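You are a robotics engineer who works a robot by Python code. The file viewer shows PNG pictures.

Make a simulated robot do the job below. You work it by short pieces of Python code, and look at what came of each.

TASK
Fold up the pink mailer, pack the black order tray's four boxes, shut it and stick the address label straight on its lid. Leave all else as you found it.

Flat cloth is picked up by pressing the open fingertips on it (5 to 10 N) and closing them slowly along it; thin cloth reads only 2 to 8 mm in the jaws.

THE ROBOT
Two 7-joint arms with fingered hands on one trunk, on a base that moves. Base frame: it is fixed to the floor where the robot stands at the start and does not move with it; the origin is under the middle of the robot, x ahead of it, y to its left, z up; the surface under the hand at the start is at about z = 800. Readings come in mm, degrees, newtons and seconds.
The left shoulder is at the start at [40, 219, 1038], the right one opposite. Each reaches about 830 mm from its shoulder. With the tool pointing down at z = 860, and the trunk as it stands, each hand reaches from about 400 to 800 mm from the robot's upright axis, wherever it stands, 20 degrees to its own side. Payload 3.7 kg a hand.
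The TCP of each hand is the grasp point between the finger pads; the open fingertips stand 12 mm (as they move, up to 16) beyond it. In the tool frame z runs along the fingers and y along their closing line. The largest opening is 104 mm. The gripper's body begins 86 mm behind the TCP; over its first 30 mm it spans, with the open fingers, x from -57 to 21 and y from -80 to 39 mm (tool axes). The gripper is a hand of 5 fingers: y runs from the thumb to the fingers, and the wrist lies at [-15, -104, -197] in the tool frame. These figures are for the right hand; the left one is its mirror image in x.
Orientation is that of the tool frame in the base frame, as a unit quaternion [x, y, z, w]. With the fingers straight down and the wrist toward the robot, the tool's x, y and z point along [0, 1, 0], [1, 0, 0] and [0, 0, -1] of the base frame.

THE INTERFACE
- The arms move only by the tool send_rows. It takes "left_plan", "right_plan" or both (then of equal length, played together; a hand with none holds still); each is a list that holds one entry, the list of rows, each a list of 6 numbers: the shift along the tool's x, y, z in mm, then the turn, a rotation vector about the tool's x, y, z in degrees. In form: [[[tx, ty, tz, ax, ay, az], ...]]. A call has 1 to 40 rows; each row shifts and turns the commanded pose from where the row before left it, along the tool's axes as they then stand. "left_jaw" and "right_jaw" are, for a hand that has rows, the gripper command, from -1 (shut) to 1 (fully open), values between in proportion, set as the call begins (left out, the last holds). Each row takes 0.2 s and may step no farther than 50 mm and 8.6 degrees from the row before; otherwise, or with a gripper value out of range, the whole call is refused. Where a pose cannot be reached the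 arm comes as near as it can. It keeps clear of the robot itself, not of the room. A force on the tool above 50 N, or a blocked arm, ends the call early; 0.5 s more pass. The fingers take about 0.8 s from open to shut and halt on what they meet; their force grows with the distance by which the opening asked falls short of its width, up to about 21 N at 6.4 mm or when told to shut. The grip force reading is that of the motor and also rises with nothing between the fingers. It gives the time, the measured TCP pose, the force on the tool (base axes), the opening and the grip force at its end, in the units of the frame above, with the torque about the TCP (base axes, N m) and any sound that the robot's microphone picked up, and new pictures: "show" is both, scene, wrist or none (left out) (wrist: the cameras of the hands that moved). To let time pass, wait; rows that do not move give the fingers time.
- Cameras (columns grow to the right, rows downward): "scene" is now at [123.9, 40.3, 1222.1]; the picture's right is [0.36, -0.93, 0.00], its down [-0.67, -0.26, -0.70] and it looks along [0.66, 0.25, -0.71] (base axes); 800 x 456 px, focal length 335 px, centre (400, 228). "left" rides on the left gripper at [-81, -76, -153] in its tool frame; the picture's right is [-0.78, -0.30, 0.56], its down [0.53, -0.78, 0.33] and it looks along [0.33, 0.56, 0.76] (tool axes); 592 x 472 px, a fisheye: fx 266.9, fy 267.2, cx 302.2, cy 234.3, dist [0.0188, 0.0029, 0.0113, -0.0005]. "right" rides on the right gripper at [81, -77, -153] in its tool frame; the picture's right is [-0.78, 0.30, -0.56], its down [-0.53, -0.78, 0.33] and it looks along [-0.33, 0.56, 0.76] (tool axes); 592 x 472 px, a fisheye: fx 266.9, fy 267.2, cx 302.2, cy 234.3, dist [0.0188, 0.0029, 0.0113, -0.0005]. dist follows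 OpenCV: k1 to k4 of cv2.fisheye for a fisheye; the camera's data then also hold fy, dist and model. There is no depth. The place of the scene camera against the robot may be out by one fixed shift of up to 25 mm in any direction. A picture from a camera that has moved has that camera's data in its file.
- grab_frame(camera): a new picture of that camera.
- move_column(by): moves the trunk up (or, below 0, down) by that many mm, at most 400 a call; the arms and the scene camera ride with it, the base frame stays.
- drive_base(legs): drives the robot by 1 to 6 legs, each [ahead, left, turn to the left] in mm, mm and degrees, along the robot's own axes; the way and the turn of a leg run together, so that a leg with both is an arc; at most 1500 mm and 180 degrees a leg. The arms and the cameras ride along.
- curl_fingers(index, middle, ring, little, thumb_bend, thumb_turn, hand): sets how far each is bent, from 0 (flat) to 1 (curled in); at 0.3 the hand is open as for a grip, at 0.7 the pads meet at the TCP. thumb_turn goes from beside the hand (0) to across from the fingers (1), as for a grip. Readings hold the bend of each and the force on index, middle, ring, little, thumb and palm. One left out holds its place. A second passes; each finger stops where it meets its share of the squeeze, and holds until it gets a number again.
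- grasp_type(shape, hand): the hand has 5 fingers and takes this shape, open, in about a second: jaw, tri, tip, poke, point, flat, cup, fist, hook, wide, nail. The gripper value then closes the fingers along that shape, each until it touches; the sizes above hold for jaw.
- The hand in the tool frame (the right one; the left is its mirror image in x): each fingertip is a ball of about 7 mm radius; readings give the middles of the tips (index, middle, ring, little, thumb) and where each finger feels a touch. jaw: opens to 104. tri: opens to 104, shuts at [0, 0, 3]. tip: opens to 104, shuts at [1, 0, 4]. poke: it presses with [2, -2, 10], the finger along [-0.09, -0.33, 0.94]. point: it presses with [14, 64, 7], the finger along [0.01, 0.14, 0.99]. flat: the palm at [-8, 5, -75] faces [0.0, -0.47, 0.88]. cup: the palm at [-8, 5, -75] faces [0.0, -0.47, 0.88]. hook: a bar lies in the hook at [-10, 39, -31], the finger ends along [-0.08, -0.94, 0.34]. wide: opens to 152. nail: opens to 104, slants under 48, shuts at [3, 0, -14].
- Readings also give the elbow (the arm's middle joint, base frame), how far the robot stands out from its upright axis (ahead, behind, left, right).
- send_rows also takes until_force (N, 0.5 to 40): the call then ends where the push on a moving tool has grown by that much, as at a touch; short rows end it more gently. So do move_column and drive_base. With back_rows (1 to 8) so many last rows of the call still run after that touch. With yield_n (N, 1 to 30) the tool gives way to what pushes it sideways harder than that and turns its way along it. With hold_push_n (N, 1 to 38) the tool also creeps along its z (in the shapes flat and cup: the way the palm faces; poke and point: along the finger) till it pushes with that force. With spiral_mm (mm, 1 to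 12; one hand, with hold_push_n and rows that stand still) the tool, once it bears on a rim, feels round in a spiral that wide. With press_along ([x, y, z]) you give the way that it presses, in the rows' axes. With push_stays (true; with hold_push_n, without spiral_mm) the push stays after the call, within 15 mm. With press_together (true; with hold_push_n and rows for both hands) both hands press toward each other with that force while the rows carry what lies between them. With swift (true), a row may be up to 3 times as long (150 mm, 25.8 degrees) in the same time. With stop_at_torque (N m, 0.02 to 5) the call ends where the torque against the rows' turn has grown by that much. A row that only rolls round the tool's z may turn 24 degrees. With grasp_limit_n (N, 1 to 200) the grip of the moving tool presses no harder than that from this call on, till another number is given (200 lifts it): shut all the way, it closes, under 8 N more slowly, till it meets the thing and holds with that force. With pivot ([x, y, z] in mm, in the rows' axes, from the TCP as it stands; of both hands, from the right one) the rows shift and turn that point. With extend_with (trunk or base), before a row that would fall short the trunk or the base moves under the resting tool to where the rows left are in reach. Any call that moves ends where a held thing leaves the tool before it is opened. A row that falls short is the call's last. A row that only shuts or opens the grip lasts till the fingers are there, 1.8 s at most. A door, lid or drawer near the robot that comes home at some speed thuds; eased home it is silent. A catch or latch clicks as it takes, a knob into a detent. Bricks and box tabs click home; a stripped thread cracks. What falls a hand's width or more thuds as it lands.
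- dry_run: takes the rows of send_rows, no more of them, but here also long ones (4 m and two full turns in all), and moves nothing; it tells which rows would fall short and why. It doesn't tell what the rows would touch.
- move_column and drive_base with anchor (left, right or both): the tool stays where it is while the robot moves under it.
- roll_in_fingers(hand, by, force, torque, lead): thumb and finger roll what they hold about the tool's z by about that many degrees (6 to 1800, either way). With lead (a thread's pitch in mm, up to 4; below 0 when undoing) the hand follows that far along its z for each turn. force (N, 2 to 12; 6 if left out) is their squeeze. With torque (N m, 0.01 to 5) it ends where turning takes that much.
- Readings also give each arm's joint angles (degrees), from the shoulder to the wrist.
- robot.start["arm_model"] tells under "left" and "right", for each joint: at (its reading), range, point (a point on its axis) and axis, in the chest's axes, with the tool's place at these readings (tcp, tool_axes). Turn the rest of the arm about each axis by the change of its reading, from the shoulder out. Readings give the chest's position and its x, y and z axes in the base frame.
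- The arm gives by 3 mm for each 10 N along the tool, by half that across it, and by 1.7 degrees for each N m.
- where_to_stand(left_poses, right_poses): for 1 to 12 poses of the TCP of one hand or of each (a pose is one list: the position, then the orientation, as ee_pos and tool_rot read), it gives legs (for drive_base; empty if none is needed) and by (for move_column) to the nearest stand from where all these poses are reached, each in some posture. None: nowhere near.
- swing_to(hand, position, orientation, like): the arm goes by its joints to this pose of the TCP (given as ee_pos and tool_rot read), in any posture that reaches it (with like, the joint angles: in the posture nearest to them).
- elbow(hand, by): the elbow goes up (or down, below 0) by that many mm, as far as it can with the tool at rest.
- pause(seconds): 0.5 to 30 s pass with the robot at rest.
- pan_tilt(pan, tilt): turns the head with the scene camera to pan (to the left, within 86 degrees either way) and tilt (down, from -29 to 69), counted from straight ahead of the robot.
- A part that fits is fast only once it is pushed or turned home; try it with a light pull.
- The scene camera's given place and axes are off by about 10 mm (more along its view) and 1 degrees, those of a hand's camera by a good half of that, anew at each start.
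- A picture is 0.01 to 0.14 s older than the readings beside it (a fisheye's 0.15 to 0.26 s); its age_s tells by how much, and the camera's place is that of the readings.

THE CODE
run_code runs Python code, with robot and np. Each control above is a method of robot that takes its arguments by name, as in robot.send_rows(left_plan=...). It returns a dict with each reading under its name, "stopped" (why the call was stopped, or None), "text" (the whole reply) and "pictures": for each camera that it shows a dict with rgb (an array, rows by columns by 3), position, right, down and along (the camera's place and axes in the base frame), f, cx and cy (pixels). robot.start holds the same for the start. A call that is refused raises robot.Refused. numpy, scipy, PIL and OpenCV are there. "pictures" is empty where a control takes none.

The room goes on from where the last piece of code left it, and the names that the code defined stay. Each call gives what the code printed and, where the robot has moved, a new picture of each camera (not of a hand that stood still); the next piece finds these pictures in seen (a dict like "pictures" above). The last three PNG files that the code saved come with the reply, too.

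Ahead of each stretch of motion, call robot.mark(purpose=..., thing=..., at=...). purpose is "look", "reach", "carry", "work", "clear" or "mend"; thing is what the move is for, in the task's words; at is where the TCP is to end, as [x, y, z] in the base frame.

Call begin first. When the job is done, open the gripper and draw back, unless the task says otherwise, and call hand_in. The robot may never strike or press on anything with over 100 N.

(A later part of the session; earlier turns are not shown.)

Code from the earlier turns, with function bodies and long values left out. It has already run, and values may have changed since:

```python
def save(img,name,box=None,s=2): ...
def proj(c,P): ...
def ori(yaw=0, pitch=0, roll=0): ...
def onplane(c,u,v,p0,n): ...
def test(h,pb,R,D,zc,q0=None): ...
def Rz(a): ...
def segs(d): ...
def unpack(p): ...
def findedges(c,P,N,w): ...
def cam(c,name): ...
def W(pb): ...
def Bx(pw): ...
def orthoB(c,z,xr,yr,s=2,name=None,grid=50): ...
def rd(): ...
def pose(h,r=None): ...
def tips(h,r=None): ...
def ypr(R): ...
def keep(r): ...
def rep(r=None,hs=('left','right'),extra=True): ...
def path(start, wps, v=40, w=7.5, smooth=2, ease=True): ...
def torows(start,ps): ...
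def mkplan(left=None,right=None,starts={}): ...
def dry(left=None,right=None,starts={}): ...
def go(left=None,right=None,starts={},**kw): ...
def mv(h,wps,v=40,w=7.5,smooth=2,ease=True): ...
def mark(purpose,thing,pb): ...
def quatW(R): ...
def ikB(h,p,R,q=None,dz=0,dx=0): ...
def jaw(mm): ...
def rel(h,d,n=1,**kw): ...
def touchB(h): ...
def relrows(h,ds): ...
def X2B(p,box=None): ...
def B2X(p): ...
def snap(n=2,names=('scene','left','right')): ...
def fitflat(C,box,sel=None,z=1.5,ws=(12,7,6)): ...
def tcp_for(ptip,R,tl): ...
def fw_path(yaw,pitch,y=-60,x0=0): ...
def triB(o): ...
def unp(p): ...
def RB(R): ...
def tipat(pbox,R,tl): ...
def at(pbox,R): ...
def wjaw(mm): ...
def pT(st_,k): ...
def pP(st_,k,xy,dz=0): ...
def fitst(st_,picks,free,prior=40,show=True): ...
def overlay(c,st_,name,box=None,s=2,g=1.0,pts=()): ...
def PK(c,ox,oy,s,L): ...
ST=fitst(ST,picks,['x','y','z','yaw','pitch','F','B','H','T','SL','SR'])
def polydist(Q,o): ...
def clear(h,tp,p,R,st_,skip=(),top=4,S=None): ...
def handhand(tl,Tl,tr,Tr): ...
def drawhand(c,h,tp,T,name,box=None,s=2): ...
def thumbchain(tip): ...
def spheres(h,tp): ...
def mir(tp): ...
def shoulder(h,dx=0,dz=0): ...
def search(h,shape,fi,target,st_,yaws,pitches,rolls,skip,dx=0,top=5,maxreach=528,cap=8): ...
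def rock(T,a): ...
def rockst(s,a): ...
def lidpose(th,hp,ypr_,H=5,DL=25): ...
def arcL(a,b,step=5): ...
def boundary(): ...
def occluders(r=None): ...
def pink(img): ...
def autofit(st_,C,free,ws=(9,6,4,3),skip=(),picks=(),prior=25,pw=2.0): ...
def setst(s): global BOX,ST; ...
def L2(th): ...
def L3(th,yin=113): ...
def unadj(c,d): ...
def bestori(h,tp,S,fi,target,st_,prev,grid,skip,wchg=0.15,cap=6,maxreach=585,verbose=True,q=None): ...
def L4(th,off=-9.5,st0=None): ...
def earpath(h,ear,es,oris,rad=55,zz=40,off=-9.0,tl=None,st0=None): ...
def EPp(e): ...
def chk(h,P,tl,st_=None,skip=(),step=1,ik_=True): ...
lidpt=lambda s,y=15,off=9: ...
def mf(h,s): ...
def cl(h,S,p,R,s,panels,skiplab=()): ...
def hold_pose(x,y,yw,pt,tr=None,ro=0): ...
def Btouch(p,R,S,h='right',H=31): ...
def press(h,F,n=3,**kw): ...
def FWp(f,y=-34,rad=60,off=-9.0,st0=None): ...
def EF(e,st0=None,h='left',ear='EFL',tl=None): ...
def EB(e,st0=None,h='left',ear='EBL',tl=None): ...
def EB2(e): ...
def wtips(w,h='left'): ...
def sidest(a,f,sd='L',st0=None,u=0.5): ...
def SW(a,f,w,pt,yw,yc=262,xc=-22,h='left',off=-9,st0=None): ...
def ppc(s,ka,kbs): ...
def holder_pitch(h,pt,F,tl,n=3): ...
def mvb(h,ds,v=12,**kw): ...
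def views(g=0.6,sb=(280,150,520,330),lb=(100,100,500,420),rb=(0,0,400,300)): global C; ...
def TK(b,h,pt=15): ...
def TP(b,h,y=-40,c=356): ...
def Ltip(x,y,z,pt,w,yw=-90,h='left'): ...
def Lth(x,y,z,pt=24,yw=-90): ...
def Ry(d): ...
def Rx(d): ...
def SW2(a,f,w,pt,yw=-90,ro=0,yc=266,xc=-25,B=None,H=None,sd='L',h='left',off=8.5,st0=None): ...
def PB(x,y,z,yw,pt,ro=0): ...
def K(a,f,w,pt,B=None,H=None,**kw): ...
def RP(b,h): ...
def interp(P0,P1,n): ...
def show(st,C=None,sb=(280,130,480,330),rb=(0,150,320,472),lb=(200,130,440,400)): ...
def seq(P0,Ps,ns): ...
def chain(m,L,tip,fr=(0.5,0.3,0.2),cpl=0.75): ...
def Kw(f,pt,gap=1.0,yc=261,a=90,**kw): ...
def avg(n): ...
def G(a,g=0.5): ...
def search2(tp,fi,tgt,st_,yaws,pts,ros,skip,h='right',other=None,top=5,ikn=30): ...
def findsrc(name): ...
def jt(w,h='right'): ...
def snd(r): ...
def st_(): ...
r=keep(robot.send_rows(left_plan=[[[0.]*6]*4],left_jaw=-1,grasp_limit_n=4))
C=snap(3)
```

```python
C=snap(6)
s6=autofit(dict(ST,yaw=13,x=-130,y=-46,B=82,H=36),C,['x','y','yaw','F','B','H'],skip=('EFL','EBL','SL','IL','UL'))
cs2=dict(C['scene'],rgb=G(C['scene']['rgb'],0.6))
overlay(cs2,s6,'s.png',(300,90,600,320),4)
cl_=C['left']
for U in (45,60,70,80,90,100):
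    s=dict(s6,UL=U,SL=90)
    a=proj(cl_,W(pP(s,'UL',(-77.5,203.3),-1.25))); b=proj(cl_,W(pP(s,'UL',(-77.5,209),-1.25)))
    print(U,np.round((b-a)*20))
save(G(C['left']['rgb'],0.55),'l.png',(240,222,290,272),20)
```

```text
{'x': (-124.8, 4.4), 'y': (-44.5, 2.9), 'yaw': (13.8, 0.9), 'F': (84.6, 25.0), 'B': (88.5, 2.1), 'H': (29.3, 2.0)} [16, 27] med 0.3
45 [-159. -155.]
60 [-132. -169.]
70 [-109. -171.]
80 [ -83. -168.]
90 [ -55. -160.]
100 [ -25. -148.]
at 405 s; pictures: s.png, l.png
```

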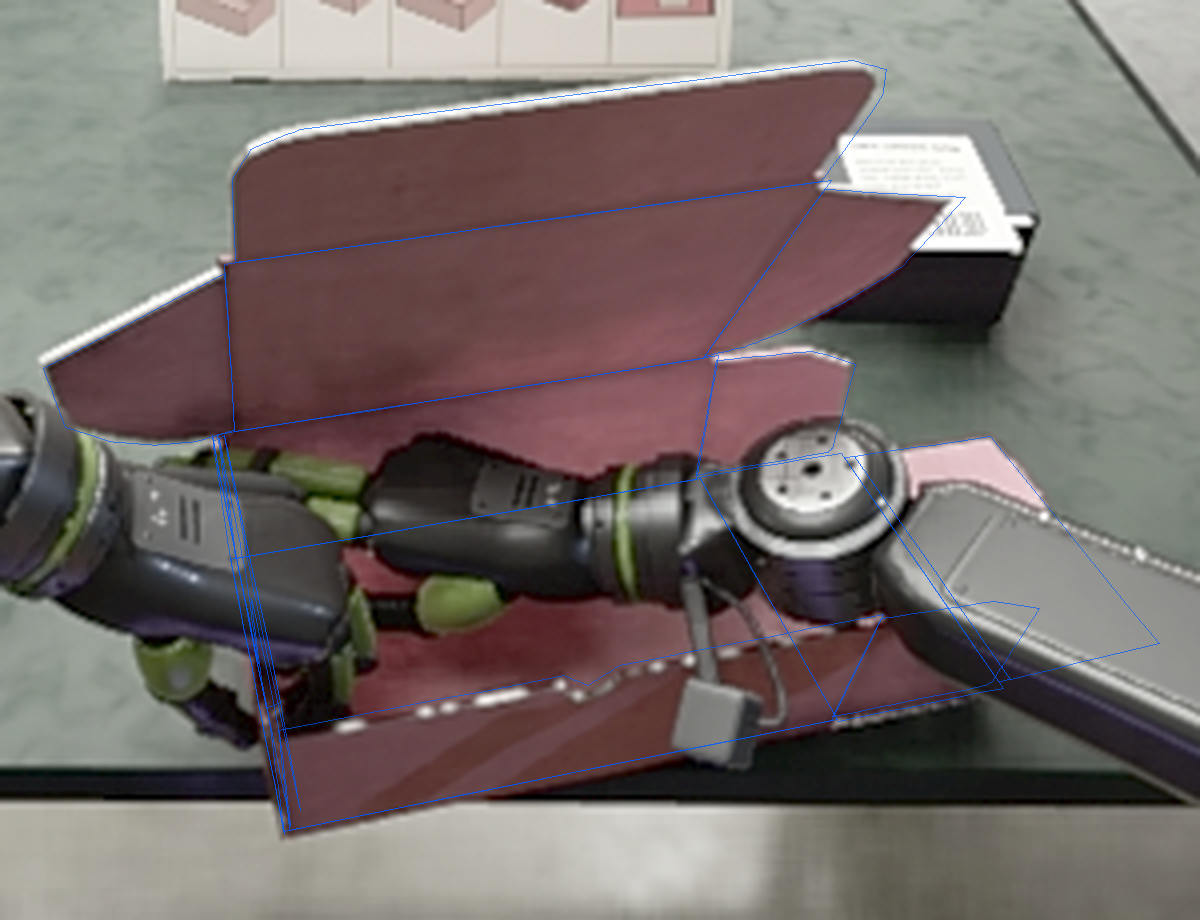

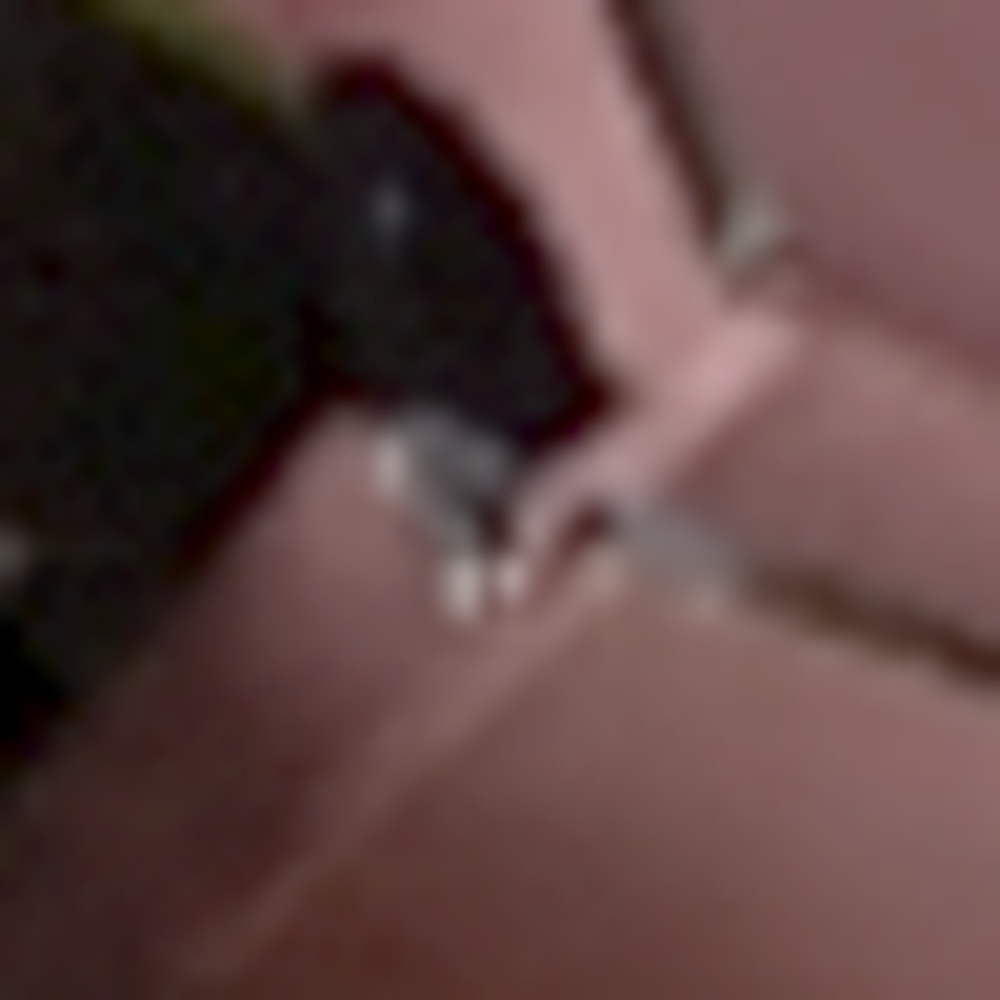

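```python
pk=PK(C['scene'],300,90,4,[('F',(-80,121),(284,835)),('F',(-158.8,121),(278,738)),('F',(-80,-121),(835,724)),('H',(313.3,113),(228,259)),('H',(313.3,-113),(822,180)),('B',(159.3,-121),(713,355)),('DL',(284.5,182.8),(42,362)),('DR',(284.5,-182.8),(953,202)),('IR',(74.5,-286.4),(992,438)),('EBR',(140.5,-196.5),(852,362))])
s6=fitst(dict(ST,yaw=13,x=-130,y=-46,B=82,H=36),pk,['x','y','yaw','F','B','H'])
setst(s6)
r=rd()
for h in('left','right'):
    p,R=pose(h)
    print(h,[None if t is None else np.round(B2X(p+R@np.array(t)),1).tolist() for t in r[h+'_touch']],[np.round(B2X(t),1).tolist() for t in tips(h)], r[h+'_finger forces'])
print(r['right_bend'])
```

```text
{'x': -127.0, 'y': -44.2, 'yaw': 13.6, 'F': 83.5, 'B': 82.4, 'H': 36.2} res [1.1 0.3 0.7 1.8 0.6 1.3 0.3 1.9 0.7 0.4]
left [[-55.8, 116.5, 31.3], [-39.0, 116.8, 33.5], None, None, [-47.8, 127.0, 30.7]] [[-55.7, 111.5, 31.1], [-38.8, 111.4, 34.5], [-21.5, 110.6, 40.6], [-8.5, 111.2, 54.4], [-47.8, 132.1, 31.8]] [2.6, 1.5, 0.0, 0.1, 4.1, 0.0]
right [[24.3, 120.2, 83.5], [49.0, 119.6, 82.6], None, None, None] [[36.3, 146.1, 88.7], [61.2, 144.8, 80.4], [18.7, 32.0, 52.3], [28.6, 24.2, 56.1], [15.1, 94.9, 32.5]] [17.9, 11.7, 0.1, 0.0, 0.1, 0.0]
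[0.0, 0.02, 1.0, 1.0, 0.89, 1.0]
at 405 s; pictures: none, as the robot has not moved
```

```python
def oth(r): return [l for l in r['text'].split('\n') if not l.startswith(('left','right','clock','trunk','robot x','stands','chest','head'))]
def st_():
    r=rd(); t=r['left_touch']; print('w',r['left_grip_width'],'ffL',r['left_finger forces'],'touch',[None if x is None else x[1] for x in t],'FL',r['left_wrist_force'],'FR',r['right_wrist_force'],'ffR',r['right_finger forces'],oth(r))
p,R=pose('right'); d=(np.array([0,0,-1.0])@R).tolist()
mark('work','press the top of the left side wall down',p)
r=keep(robot.send_rows(right_plan=[[[0,0,0,1.2,0,0]]*3+[[0.]*6]*4],pivot=[0,78,-38],hold_push_n=38,press_along=d,push_stays=True)); st_()
r=rel('left',[0,0,-4],n=4,left_jaw=-1,grasp_limit_n=10); st_()
C=snap(4)
save(G(C['left']['rgb'],0.55),'l.png',(235,217,295,277),16)
```

```text
w 4.5 ffL [1.5, 0.8, 0.0, 0.1, 3.2, 0.0] touch [2.2, 0.0, None, None, -8.2] FL [0.5, 1.0, -0.5] FR [1.5, -0.1, 34.3] ffR [21.7, 12.6, 0.0, 0.1, 0.1, 0.0] ['the right forearm leant on something, up to 4 N']
w 4.5 ffL [5.2, 2.3, 0.2, 0.2, 8.9, 0.0] touch [2.1, -0.2, None, None, -8.0] FL [-0.1, 1.0, 3.9] FR [4.0, -1.1, 32.5] ffR [19.3, 12.3, 0.1, 0.0, 0.0, 0.0] ['the right forearm leant on something, up to 5 N']
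at 408 s; pictures: scene, right, l.png
```

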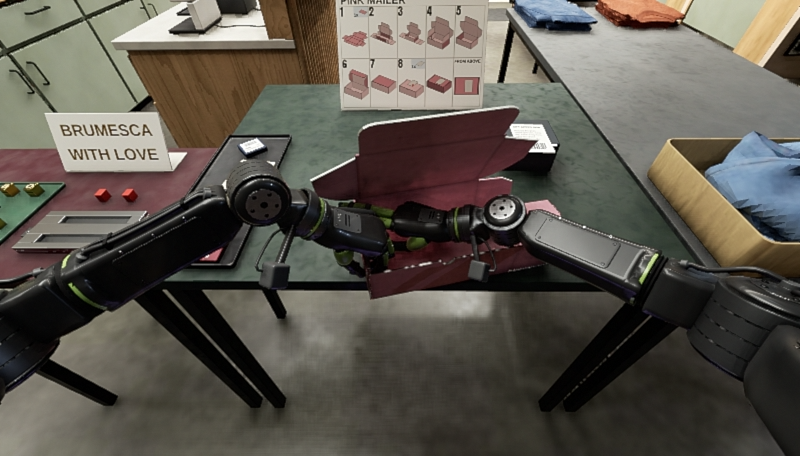

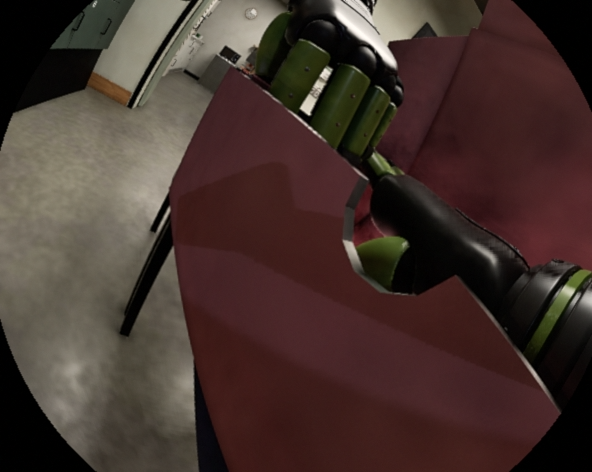

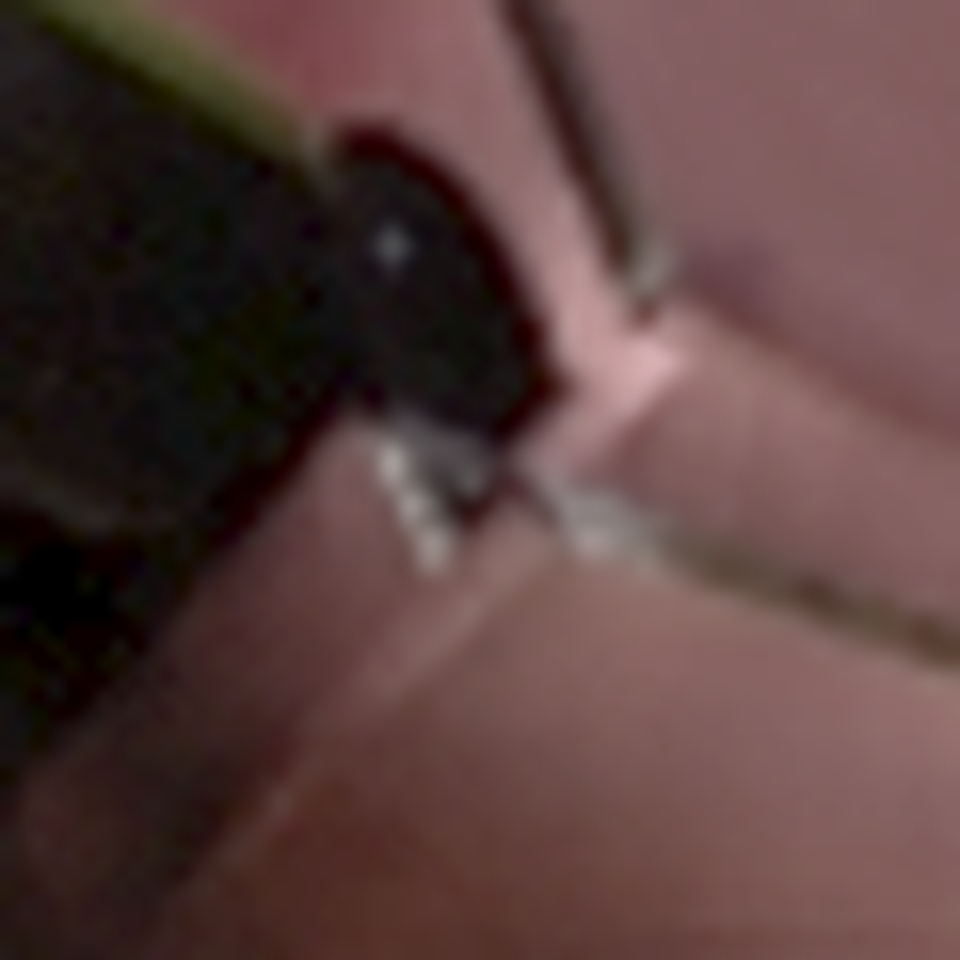

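```python
r=rel('left',[0,0,-2],n=3,left_jaw=-1,grasp_limit_n=200); st_()
C=snap(3); save(G(C['left']['rgb'],0.55),'l0.png',(235,217,295,277),12)
p,R=pose('right')
mark('clear','top of the left side wall',p+[0,0,30])
r=keep(robot.send_rows(right_plan=[[[float(x) for x in (np.array([0,0,10.0])@R)]+[0,0,0]]*4])); st_()
print(np.round(B2X(pose('right')[0])),[np.round(B2X(t),1) for t in tips('right')][:2])
C=snap(4)
save(G(C['left']['rgb'],0.55),'l.png',(235,217,295,277),12)
save(G(C['right']['rgb'],0.6),'r.png',(200,130,400,330),5)
```

```text
w 3.4 ffL [15.0, 5.5, 1.1, 0.2, 22.5, 0.0] touch [2.5, 0.2, -0.7, None, -9.4] FL [5.2, 1.1, 5.3] FR [2.4, -0.3, 28.9] ffR [16.2, 13.1, 0.1, 0.0, 0.0, 0.0] ['the right forearm leant on something, up to 24 N', 'heard: click, click']
w 3.3 ffL [12.3, 5.9, 1.4, 0.1, 22.1, 0.0] touch [2.3, 1.2, -1.2, None, -7.8] FL [-4.7, 2.6, 8.6] FR [2.2, -0.8, 8.6] ffR [4.4, 4.0, 0.0, 0.0, 0.0, 0.0] ['the right forearm leant on something, up to 32 N']
[15. 76.  8.] [array([ 33.8, 147.1,  81.5]), array([ 57.7, 145.9,  78. ])]
at 411 s; pictures: scene, right, l0.png, l.png, r.png
```

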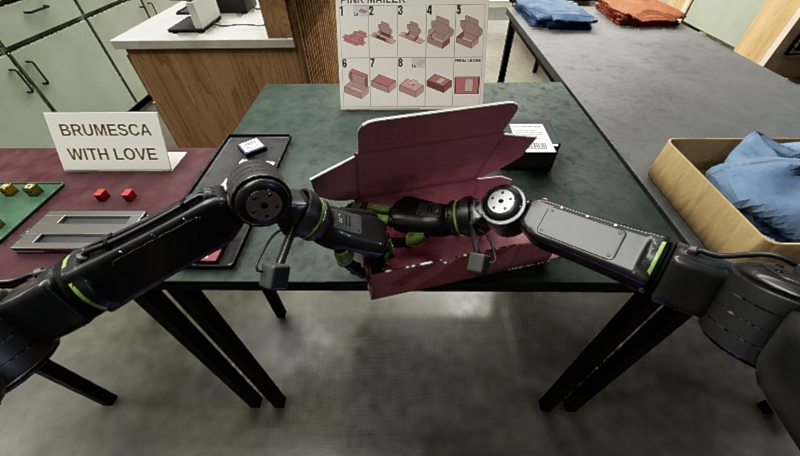

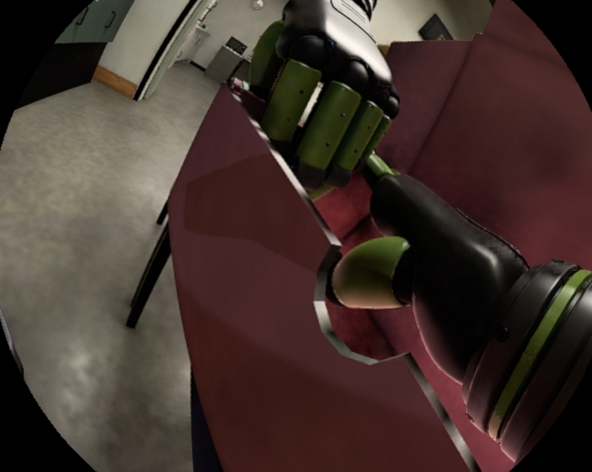

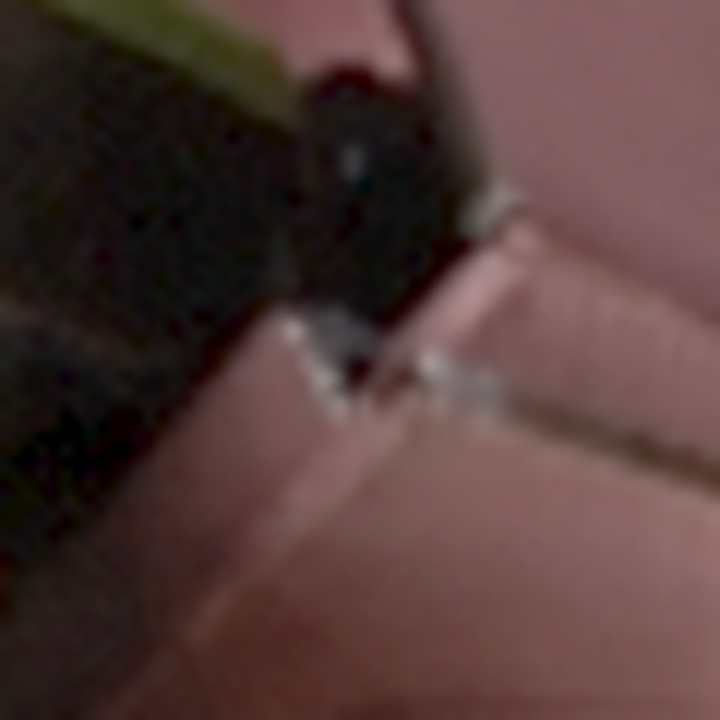

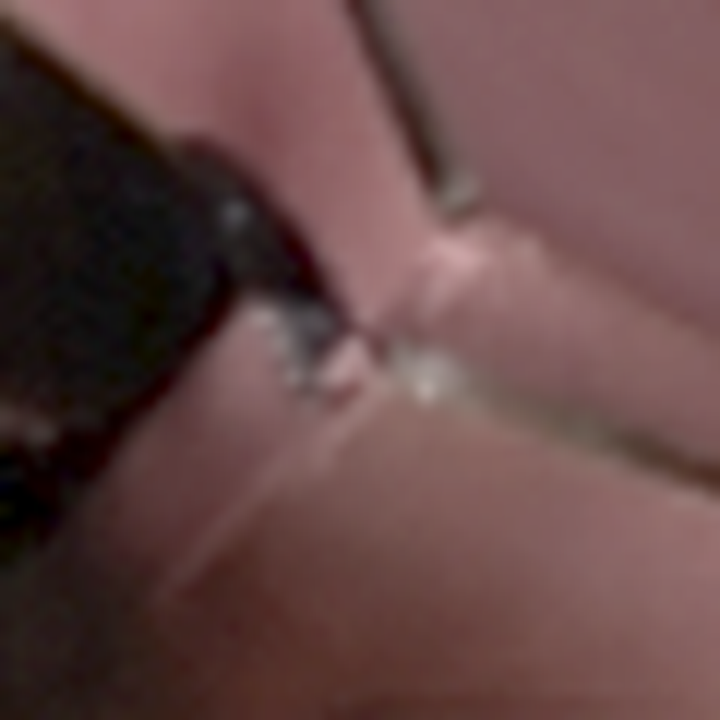

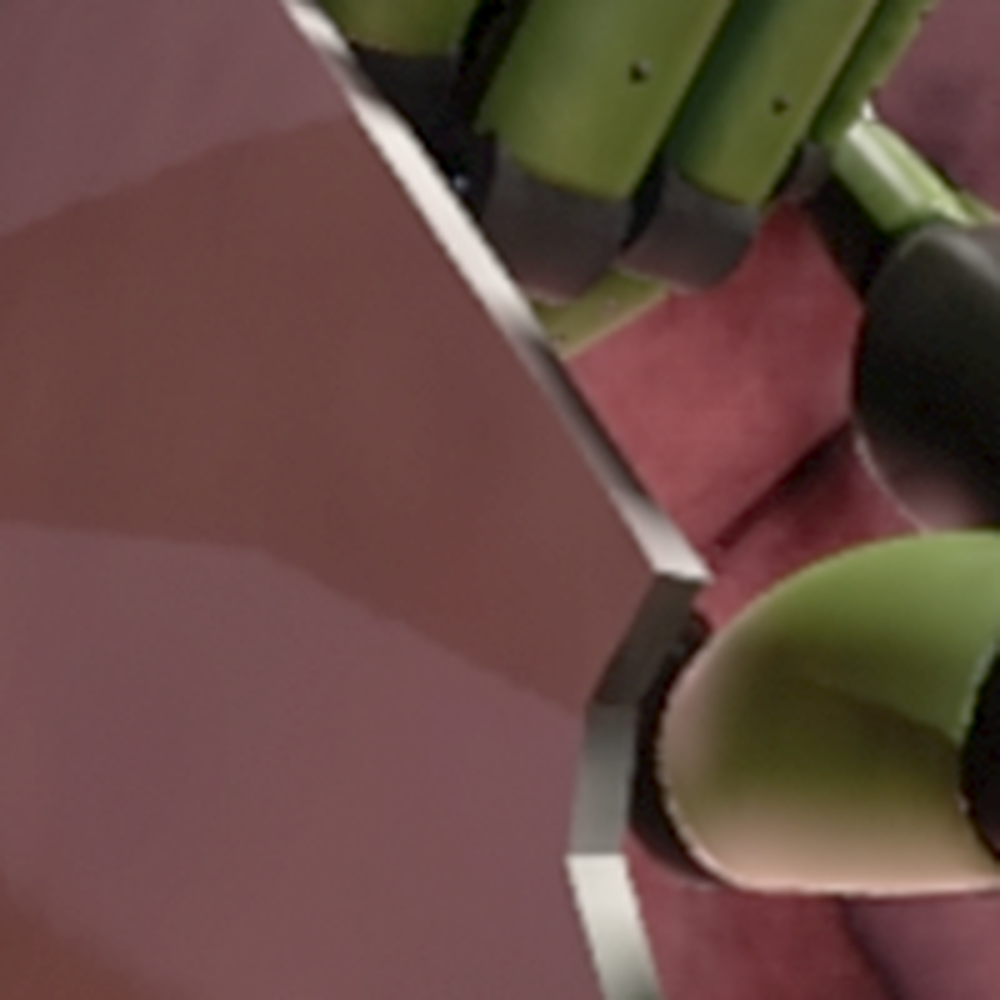

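```python
r=rel('right',[0,0,24],n=2); st_()
rep()
print(np.round(B2X(pose('right')[0])),[np.round(B2X(t),1) for t in tips('right')][:2])
for n in ['earpath','EF','EB','ppc','TK','cl','Btouch']:
    s=findsrc(n); print(n,[x[0] for x in s]); print(s[-1][1] if s else '')
C=snap(3)
overlay(dict(C['scene'],rgb=G(C['scene']['rgb'],0.6)),ST,'s.png',(300,90,600,320),4)
```

```text
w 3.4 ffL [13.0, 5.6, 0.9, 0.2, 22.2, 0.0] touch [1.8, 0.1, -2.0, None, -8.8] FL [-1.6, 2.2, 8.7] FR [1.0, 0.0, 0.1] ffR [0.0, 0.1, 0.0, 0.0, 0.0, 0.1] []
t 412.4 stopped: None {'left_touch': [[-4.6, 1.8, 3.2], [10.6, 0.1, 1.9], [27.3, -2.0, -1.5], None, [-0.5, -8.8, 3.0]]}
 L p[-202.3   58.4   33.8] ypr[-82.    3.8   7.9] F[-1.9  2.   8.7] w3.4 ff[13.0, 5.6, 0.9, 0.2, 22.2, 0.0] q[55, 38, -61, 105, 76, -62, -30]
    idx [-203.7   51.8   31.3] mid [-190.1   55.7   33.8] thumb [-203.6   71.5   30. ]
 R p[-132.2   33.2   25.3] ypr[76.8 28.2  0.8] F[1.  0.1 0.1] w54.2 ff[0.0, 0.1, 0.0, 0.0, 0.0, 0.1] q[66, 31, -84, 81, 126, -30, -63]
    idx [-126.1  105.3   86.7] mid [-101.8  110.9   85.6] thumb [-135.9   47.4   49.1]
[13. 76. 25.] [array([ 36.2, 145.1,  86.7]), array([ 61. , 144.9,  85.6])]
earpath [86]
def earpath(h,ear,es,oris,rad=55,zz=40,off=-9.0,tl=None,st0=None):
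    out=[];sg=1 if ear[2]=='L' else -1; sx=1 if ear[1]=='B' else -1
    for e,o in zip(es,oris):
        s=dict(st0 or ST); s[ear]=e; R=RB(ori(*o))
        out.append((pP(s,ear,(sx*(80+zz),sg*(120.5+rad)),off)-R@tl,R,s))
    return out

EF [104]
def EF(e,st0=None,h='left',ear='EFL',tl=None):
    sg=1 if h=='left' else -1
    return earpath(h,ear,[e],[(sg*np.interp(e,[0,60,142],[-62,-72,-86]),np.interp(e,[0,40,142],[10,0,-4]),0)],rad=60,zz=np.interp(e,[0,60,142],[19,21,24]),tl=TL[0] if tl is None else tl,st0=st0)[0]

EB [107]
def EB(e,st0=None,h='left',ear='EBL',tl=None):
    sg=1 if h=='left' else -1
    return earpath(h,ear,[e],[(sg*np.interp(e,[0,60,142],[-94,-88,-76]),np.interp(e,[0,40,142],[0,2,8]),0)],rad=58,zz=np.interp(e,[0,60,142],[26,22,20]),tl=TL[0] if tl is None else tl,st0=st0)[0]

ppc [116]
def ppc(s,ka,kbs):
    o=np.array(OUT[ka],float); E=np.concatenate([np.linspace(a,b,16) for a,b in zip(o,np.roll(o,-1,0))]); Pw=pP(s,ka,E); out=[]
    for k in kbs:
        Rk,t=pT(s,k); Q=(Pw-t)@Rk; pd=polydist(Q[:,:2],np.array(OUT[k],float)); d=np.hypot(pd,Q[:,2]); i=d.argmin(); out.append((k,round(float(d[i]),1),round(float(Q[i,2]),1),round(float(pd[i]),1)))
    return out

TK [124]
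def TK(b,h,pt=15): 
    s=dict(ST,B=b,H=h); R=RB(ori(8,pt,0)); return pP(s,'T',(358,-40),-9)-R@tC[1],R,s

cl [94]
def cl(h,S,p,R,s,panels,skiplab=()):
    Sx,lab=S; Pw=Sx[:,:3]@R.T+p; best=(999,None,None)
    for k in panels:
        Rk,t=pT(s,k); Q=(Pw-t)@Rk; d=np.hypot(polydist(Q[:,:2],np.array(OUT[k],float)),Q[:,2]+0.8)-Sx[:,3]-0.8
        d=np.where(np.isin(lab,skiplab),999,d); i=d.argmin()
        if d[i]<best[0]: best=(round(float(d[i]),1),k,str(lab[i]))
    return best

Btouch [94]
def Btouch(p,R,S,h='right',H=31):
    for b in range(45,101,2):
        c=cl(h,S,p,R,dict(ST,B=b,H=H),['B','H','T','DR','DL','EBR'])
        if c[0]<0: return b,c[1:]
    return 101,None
at 412 s; pictures: scene, right, s.png
```

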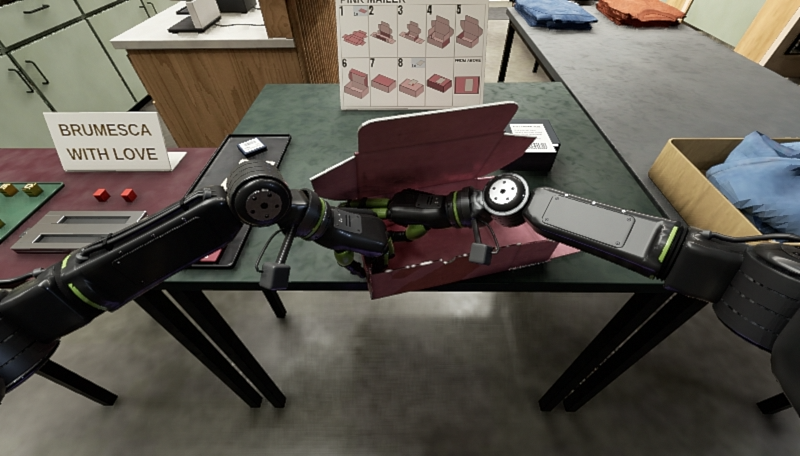

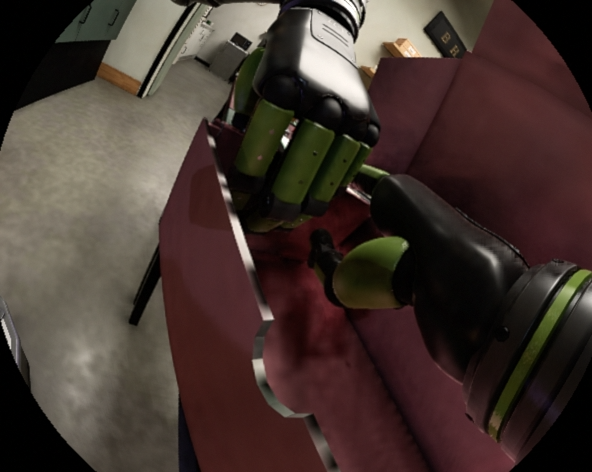

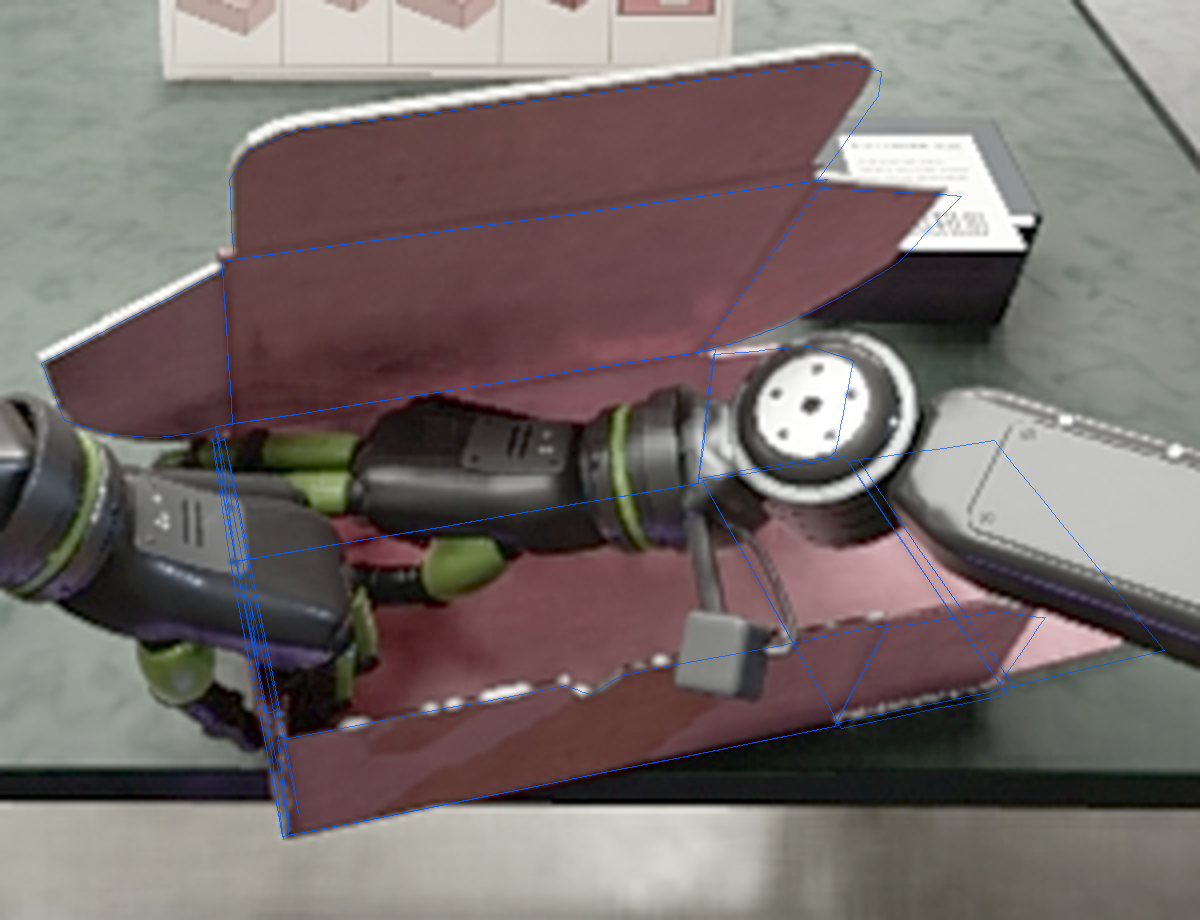

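```python
setst(dict(ST,UL=85,IL=95,SL=90,B=83,H=35))
two=np.array(rd()['right_fingertips']); tlL=np.array(rd()['left_fingertips']); TLp=pose('left')
def LP(H,pt,yw=12,s=118,y=-15):
    st=dict(ST,H=H); R=RB(ori(yw,pt,0)); return pP(st,'H',(159.3+s,y),8.5)-R@two[1],R,st
p,R=pose('right')
pre=LP(42,38,22)
wps=[PB(-2,40,42,63,30,1),PB(-38,-5,85,52,33,1),pre[:2]]
P=path((p,R),wps,v=28)
for q in P: print(np.round(B2X(q[0])),clear('right',two,*q,ST,top=3),handhand(tlL,TLp,two,q))
ks=[LP(35,38,18),LP(15,34,14),LP(-5,28),LP(-25,20),LP(-40,13),LP(-52,8)]
q=None
for k in ks:
    q,t=ikB('right',k[0],k[1],q); print(np.round(B2X(k[0])),clear('right',two,*k,top=3),t[:55])
```

```text
[ 9. 66. 30.] [(3.2, 'UL', 'm3'), (3.9, 'SL', 'm3'), (5.3, 'IL', 'm2')] (9.5, 'palm', 'i1')
[-1. 45. 41.] [(14.0, 'UL', 'm3'), (14.5, 'IL', 'm3'), (17.7, 'SL', 'i3')] (7.3, 'palm', 'i1')
[-12.  27.  54.] [(22.1, 'H', 'm3'), (29.6, 'DL', 'm3'), (35.2, 'F', 'ring')] (6.4, 'palm', 'i2')
[-25.  11.  69.] [(22.4, 'H', 'm3'), (33.0, 'F', 't1'), (44.6, 'DL', 'm3')] (11.0, 'palm', 'i3')
[-36.  -3.  83.] [(22.3, 'H', 'm3'), (32.4, 'F', 't2'), (46.1, 'T', 'palm')] (26.6, 'palm', 'i3')
[-42. -11.  88.] [(19.9, 'H', 'm3'), (30.4, 'F', 't2'), (49.6, 'T', 'm2')] (39.9, 'palm', 'i3')
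[-46. -17.  91.] [(17.6, 'H', 'm3'), (29.2, 'F', 't2'), (46.0, 'T', 'm2')] (51.8, 'palm', 'i3')
[-49. -23.  94.] [(16.2, 'H', 'm3'), (28.3, 'F', 't2'), (42.3, 'T', 'm3')] (64.1, 'palm', 'i3')
[-53. -28.  97.] [(15.7, 'H', 'm3'), (28.2, 'F', 't2'), (38.7, 'T', 'm3')] (76.8, 'palm', 'i3')
[-55. -31.  99.] [(15.8, 'H', 'm3'), (28.4, 'F', 't2'), (36.9, 'T', 'm3')] (83.3, 'palm', 'i3')
[-44. -26. 107.] [(1.5, 'H', 'm3'), (27.0, 'T', 'm3'), (41.4, 'F', 't2')] e   0 a  0 mar   2 q[  92.   53. -119.  126.  162.   43
[-12. -23. 128.] [(1.5, 'H', 'm3'), (29.4, 'T', 'm3'), (78.8, 'F', 't1')] e   1 a  1 mar   0 q[ 119.   32. -147.  122.  164.   48
[ 23. -21. 138.] [(1.5, 'H', 'm3'), (29.4, 'T', 'm3'), (89.5, 'DR', 'm2')] e   6 a  6 mar   0 q[ 121.   29. -147.  113.  164.   36
[ 54. -23. 137.] [(1.5, 'H', 'm3'), (29.4, 'T', 'm3'), (73.0, 'B', 't3')] e   8 a  9 mar   0 q[ 121.   24. -147.  100.  164.   18
[ 74. -24. 131.] [(1.5, 'H', 'm3'), (29.4, 'T', 'm3'), (61.2, 'B', 't3')] e   9 a 11 mar   0 q[ 120.   19. -147.   88.  164.    2
[ 88. -25. 121.] [(1.5, 'H', 'm3'), (29.4, 'T', 'm3'), (49.8, 'B', 't3')] e   0 a  0 mar  52 q[ 86.  29. -88.  84.  60. -52.  39.
at 412 s; pictures: none, as the robot has not moved
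```

```python
pre=LP(42,20,26)
wps=[PB(-2,40,44,63,27,1),PB(-42,-8,100,52,24,1),pre[:2]]
ks=[LP(35,20,23),LP(15,19,19),LP(-5,17,16),LP(-25,14,14),LP(-40,11,13),LP(-52,8,13)]
P=path((p,R),wps,v=28); P2=path(pre[:2],[k[:2] for k in ks],v=16)
q=None
for x in P:
    q,t=ikB('right',*x,q); print(np.round(B2X(x[0])),clear('right',two,*x,ST,top=2),handhand(tlL,TLp,two,x),t[:55])
for k in ks:
    q,t=ikB('right',k[0],k[1],q); print(np.round(B2X(k[0])),clear('right',two,*k,top=3),t[:55])
print(len(P),len(P2)); dry(right=P+P2)
```

```text
[ 9. 66. 31.] [(2.7, 'UL', 'm3'), (3.4, 'SL', 'm3')] (9.2, 'palm', 'i1') e   0 a  0 mar  50 q[ 49.  27. -54.  82.  99. -47. -52.
[-0. 45. 42.] [(10.8, 'UL', 'm3'), (11.5, 'IL', 'm3')] (6.8, 'palm', 'i1') e   0 a  0 mar  50 q[ 44.  27. -45.  86.  92. -54. -50.
[-11.  29.  57.] [(18.9, 'H', 'palm'), (25.4, 'DL', 'm3')] (6.6, 'palm', 'i2') e   0 a  0 mar  53 q[ 42.  30. -41.  91.  88. -55. -45.
[-23.  15.  74.] [(20.7, 'H', 'm3'), (35.6, 'DL', 'm3')] (9.0, 'palm', 'i3') e   0 a  0 mar  47 q[ 41.  33. -40.  97.  85. -55. -37.
[-35.   0.  90.] [(20.3, 'H', 'm3'), (31.7, 'T', 'palm')] (18.5, 'palm', 'i3') e   0 a  0 mar  41 q[ 41.  37. -39. 103.  83. -54. -30.
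[-45. -12. 102.] [(19.0, 'H', 'm3'), (31.3, 'T', 'palm')] (33.8, 'palm', 'i3') e   0 a  0 mar  35 q[ 41.  42. -40. 109.  78. -53. -21.
[-53. -21. 109.] [(17.0, 'H', 'm3'), (36.7, 'T', 'palm')] (47.6, 'palm', 'i3') e   0 a  0 mar  30 q[ 42.  45. -41. 114.  70. -51.  -8.
[-60. -31. 115.] [(15.9, 'H', 'm3'), (37.3, 'T', 'm2')] (62.3, 'palm', 'i3') e   0 a  0 mar  25 q[ 43.  48. -43. 119.  62. -51.   5.
[-67. -40. 121.] [(15.6, 'H', 'm3'), (34.3, 'T', 'm2')] (77.8, 'palm', 'i3') e   0 a  0 mar  21 q[ 44.  51. -45. 123.  54. -54.  18.
[-71. -45. 124.] [(15.8, 'H', 'm3'), (33.0, 'T', 'm2')] (85.8, 'palm', 'i3') e   0 a  0 mar  19 q[ 47.  52. -47. 125.  51. -55.  24.
[-61. -40. 133.] [(1.5, 'H', 'm3'), (20.8, 'T', 'm2'), (61.1, 'DR', 'palm')] e   0 a  0 mar  19 q[ 51.  51. -51. 125.  47. -58.  30.
[-25. -34. 150.] [(1.5, 'H', 'm3'), (27.0, 'T', 'm3'), (76.7, 'DR', 'palm')] e   0 a  0 mar  25 q[ 60.  45. -56. 119.  46. -62.  35.
[ 14. -30. 155.] [(1.5, 'H', 'm3'), (29.4, 'T', 'm3'), (88.4, 'DR', 'm2')] e   0 a  0 mar  34 q[ 67.  40. -61. 110.  47. -63.  37.
[ 50. -27. 147.] [(1.5, 'H', 'm3'), (29.4, 'T', 'm3'), (81.2, 'B', 't3')] e   0 a  0 mar  45 q[ 71.  34. -66.  99.  49. -62.  35.
[ 73. -26. 134.] [(1.5, 'H', 'm3'), (29.4, 'T', 'm3'), (64.1, 'B', 't3')] e   0 a  0 mar  53 q[ 73.  30. -68.  91.  51. -62.  33.
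[ 88. -26. 121.] [(1.5, 'H', 'm3'), (29.4, 'T', 'm3'), (49.8, 'B', 't3')] e   0 a  0 mar  50 q[ 74.  27. -69.  84.  53. -62.  30.
10 13
dry: every row is in reach
right fingertips at the last pose, as now bent (base frame): [[532.0, 272.0, 952.0], [548.0, 254.0, 947.0], [442.0, 204.0, 980.0], [445.0, 193.0, 985.0], [469.0, 246.0, 938.0]]
at 412 s; pictures: scene
```

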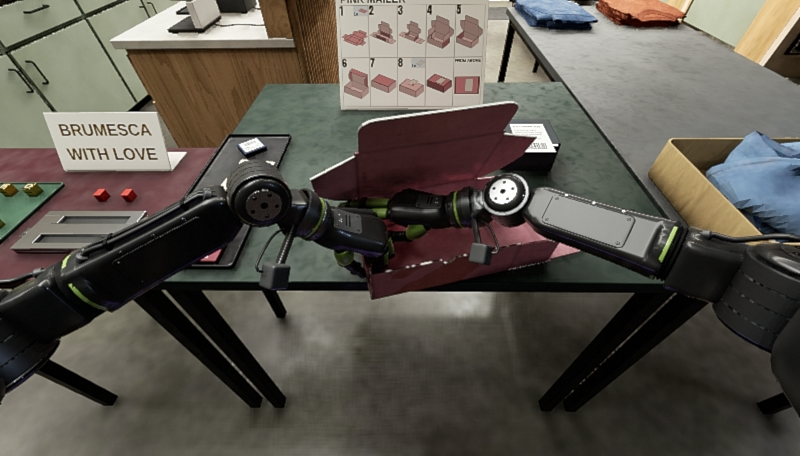

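```python
mark('reach','lid of the pink mailer',pre[0])
r=go(right=P)
mark('work','lean the lid back',ks[-1][0])
P2=path(pre[:2],[k[:2] for k in ks[:4]],v=18)
r=go(right=P2,starts={'right':pre[:2]}); st_()
C=snap(2)
overlay(dict(C['scene'],rgb=G(C['scene']['rgb'],0.7)),ks[3][2],'s.png',(280,40,620,320),3.5)
```

```text
w 3.4 ffL [13.7, 6.3, 1.2, 0.1, 20.4, 0.0] touch [1.4, -0.7, -1.4, None, -8.2] FL [-0.3, -0.2, 7.8] FR [-1.3, -0.2, 2.2] ffR [0.0, 1.5, 0.0, 0.0, 0.1, 0.0] []
at 417 s; pictures: scene, right, s.png
```

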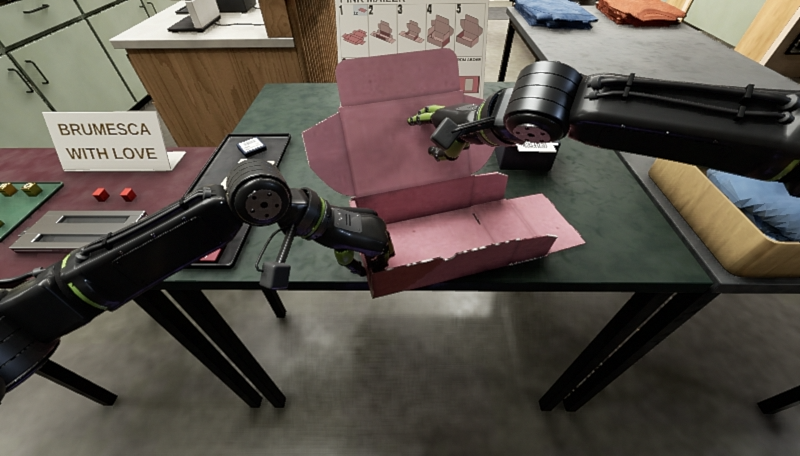

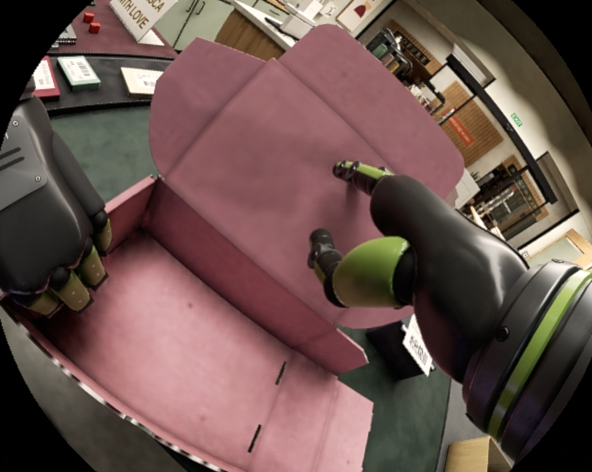

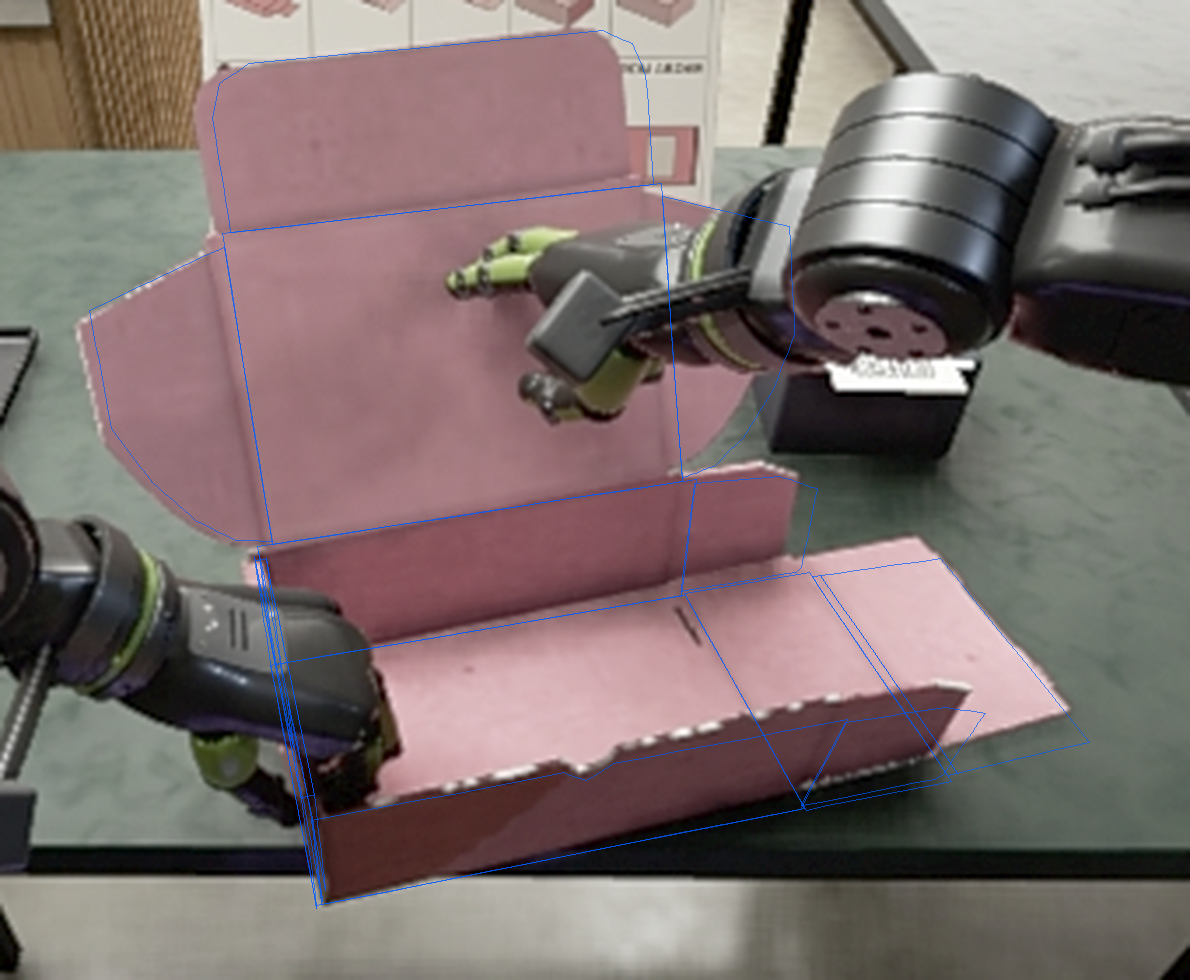

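```python
P3=path(ks[3][:2],[k[:2] for k in ks[4:]],v=16)
r=go(right=P3,starts={'right':ks[3][:2]}); st_()
C=snap(2)
pk=None
overlay(dict(C['scene'],rgb=G(C['scene']['rgb'],0.7)),ks[-1][2],'s.png',(280,40,620,320),3.5)
```

```text
w 3.4 ffL [14.4, 6.4, 0.7, 0.0, 19.6, 0.1] touch [2.4, 0.0, -2.0, None, -6.6] FL [1.7, -1.4, 6.4] FR [0.2, 0.3, 1.7] ffR [0.0, 2.1, 0.1, 0.0, 0.0, 0.0] []
at 419 s; pictures: scene, right, s.png
```

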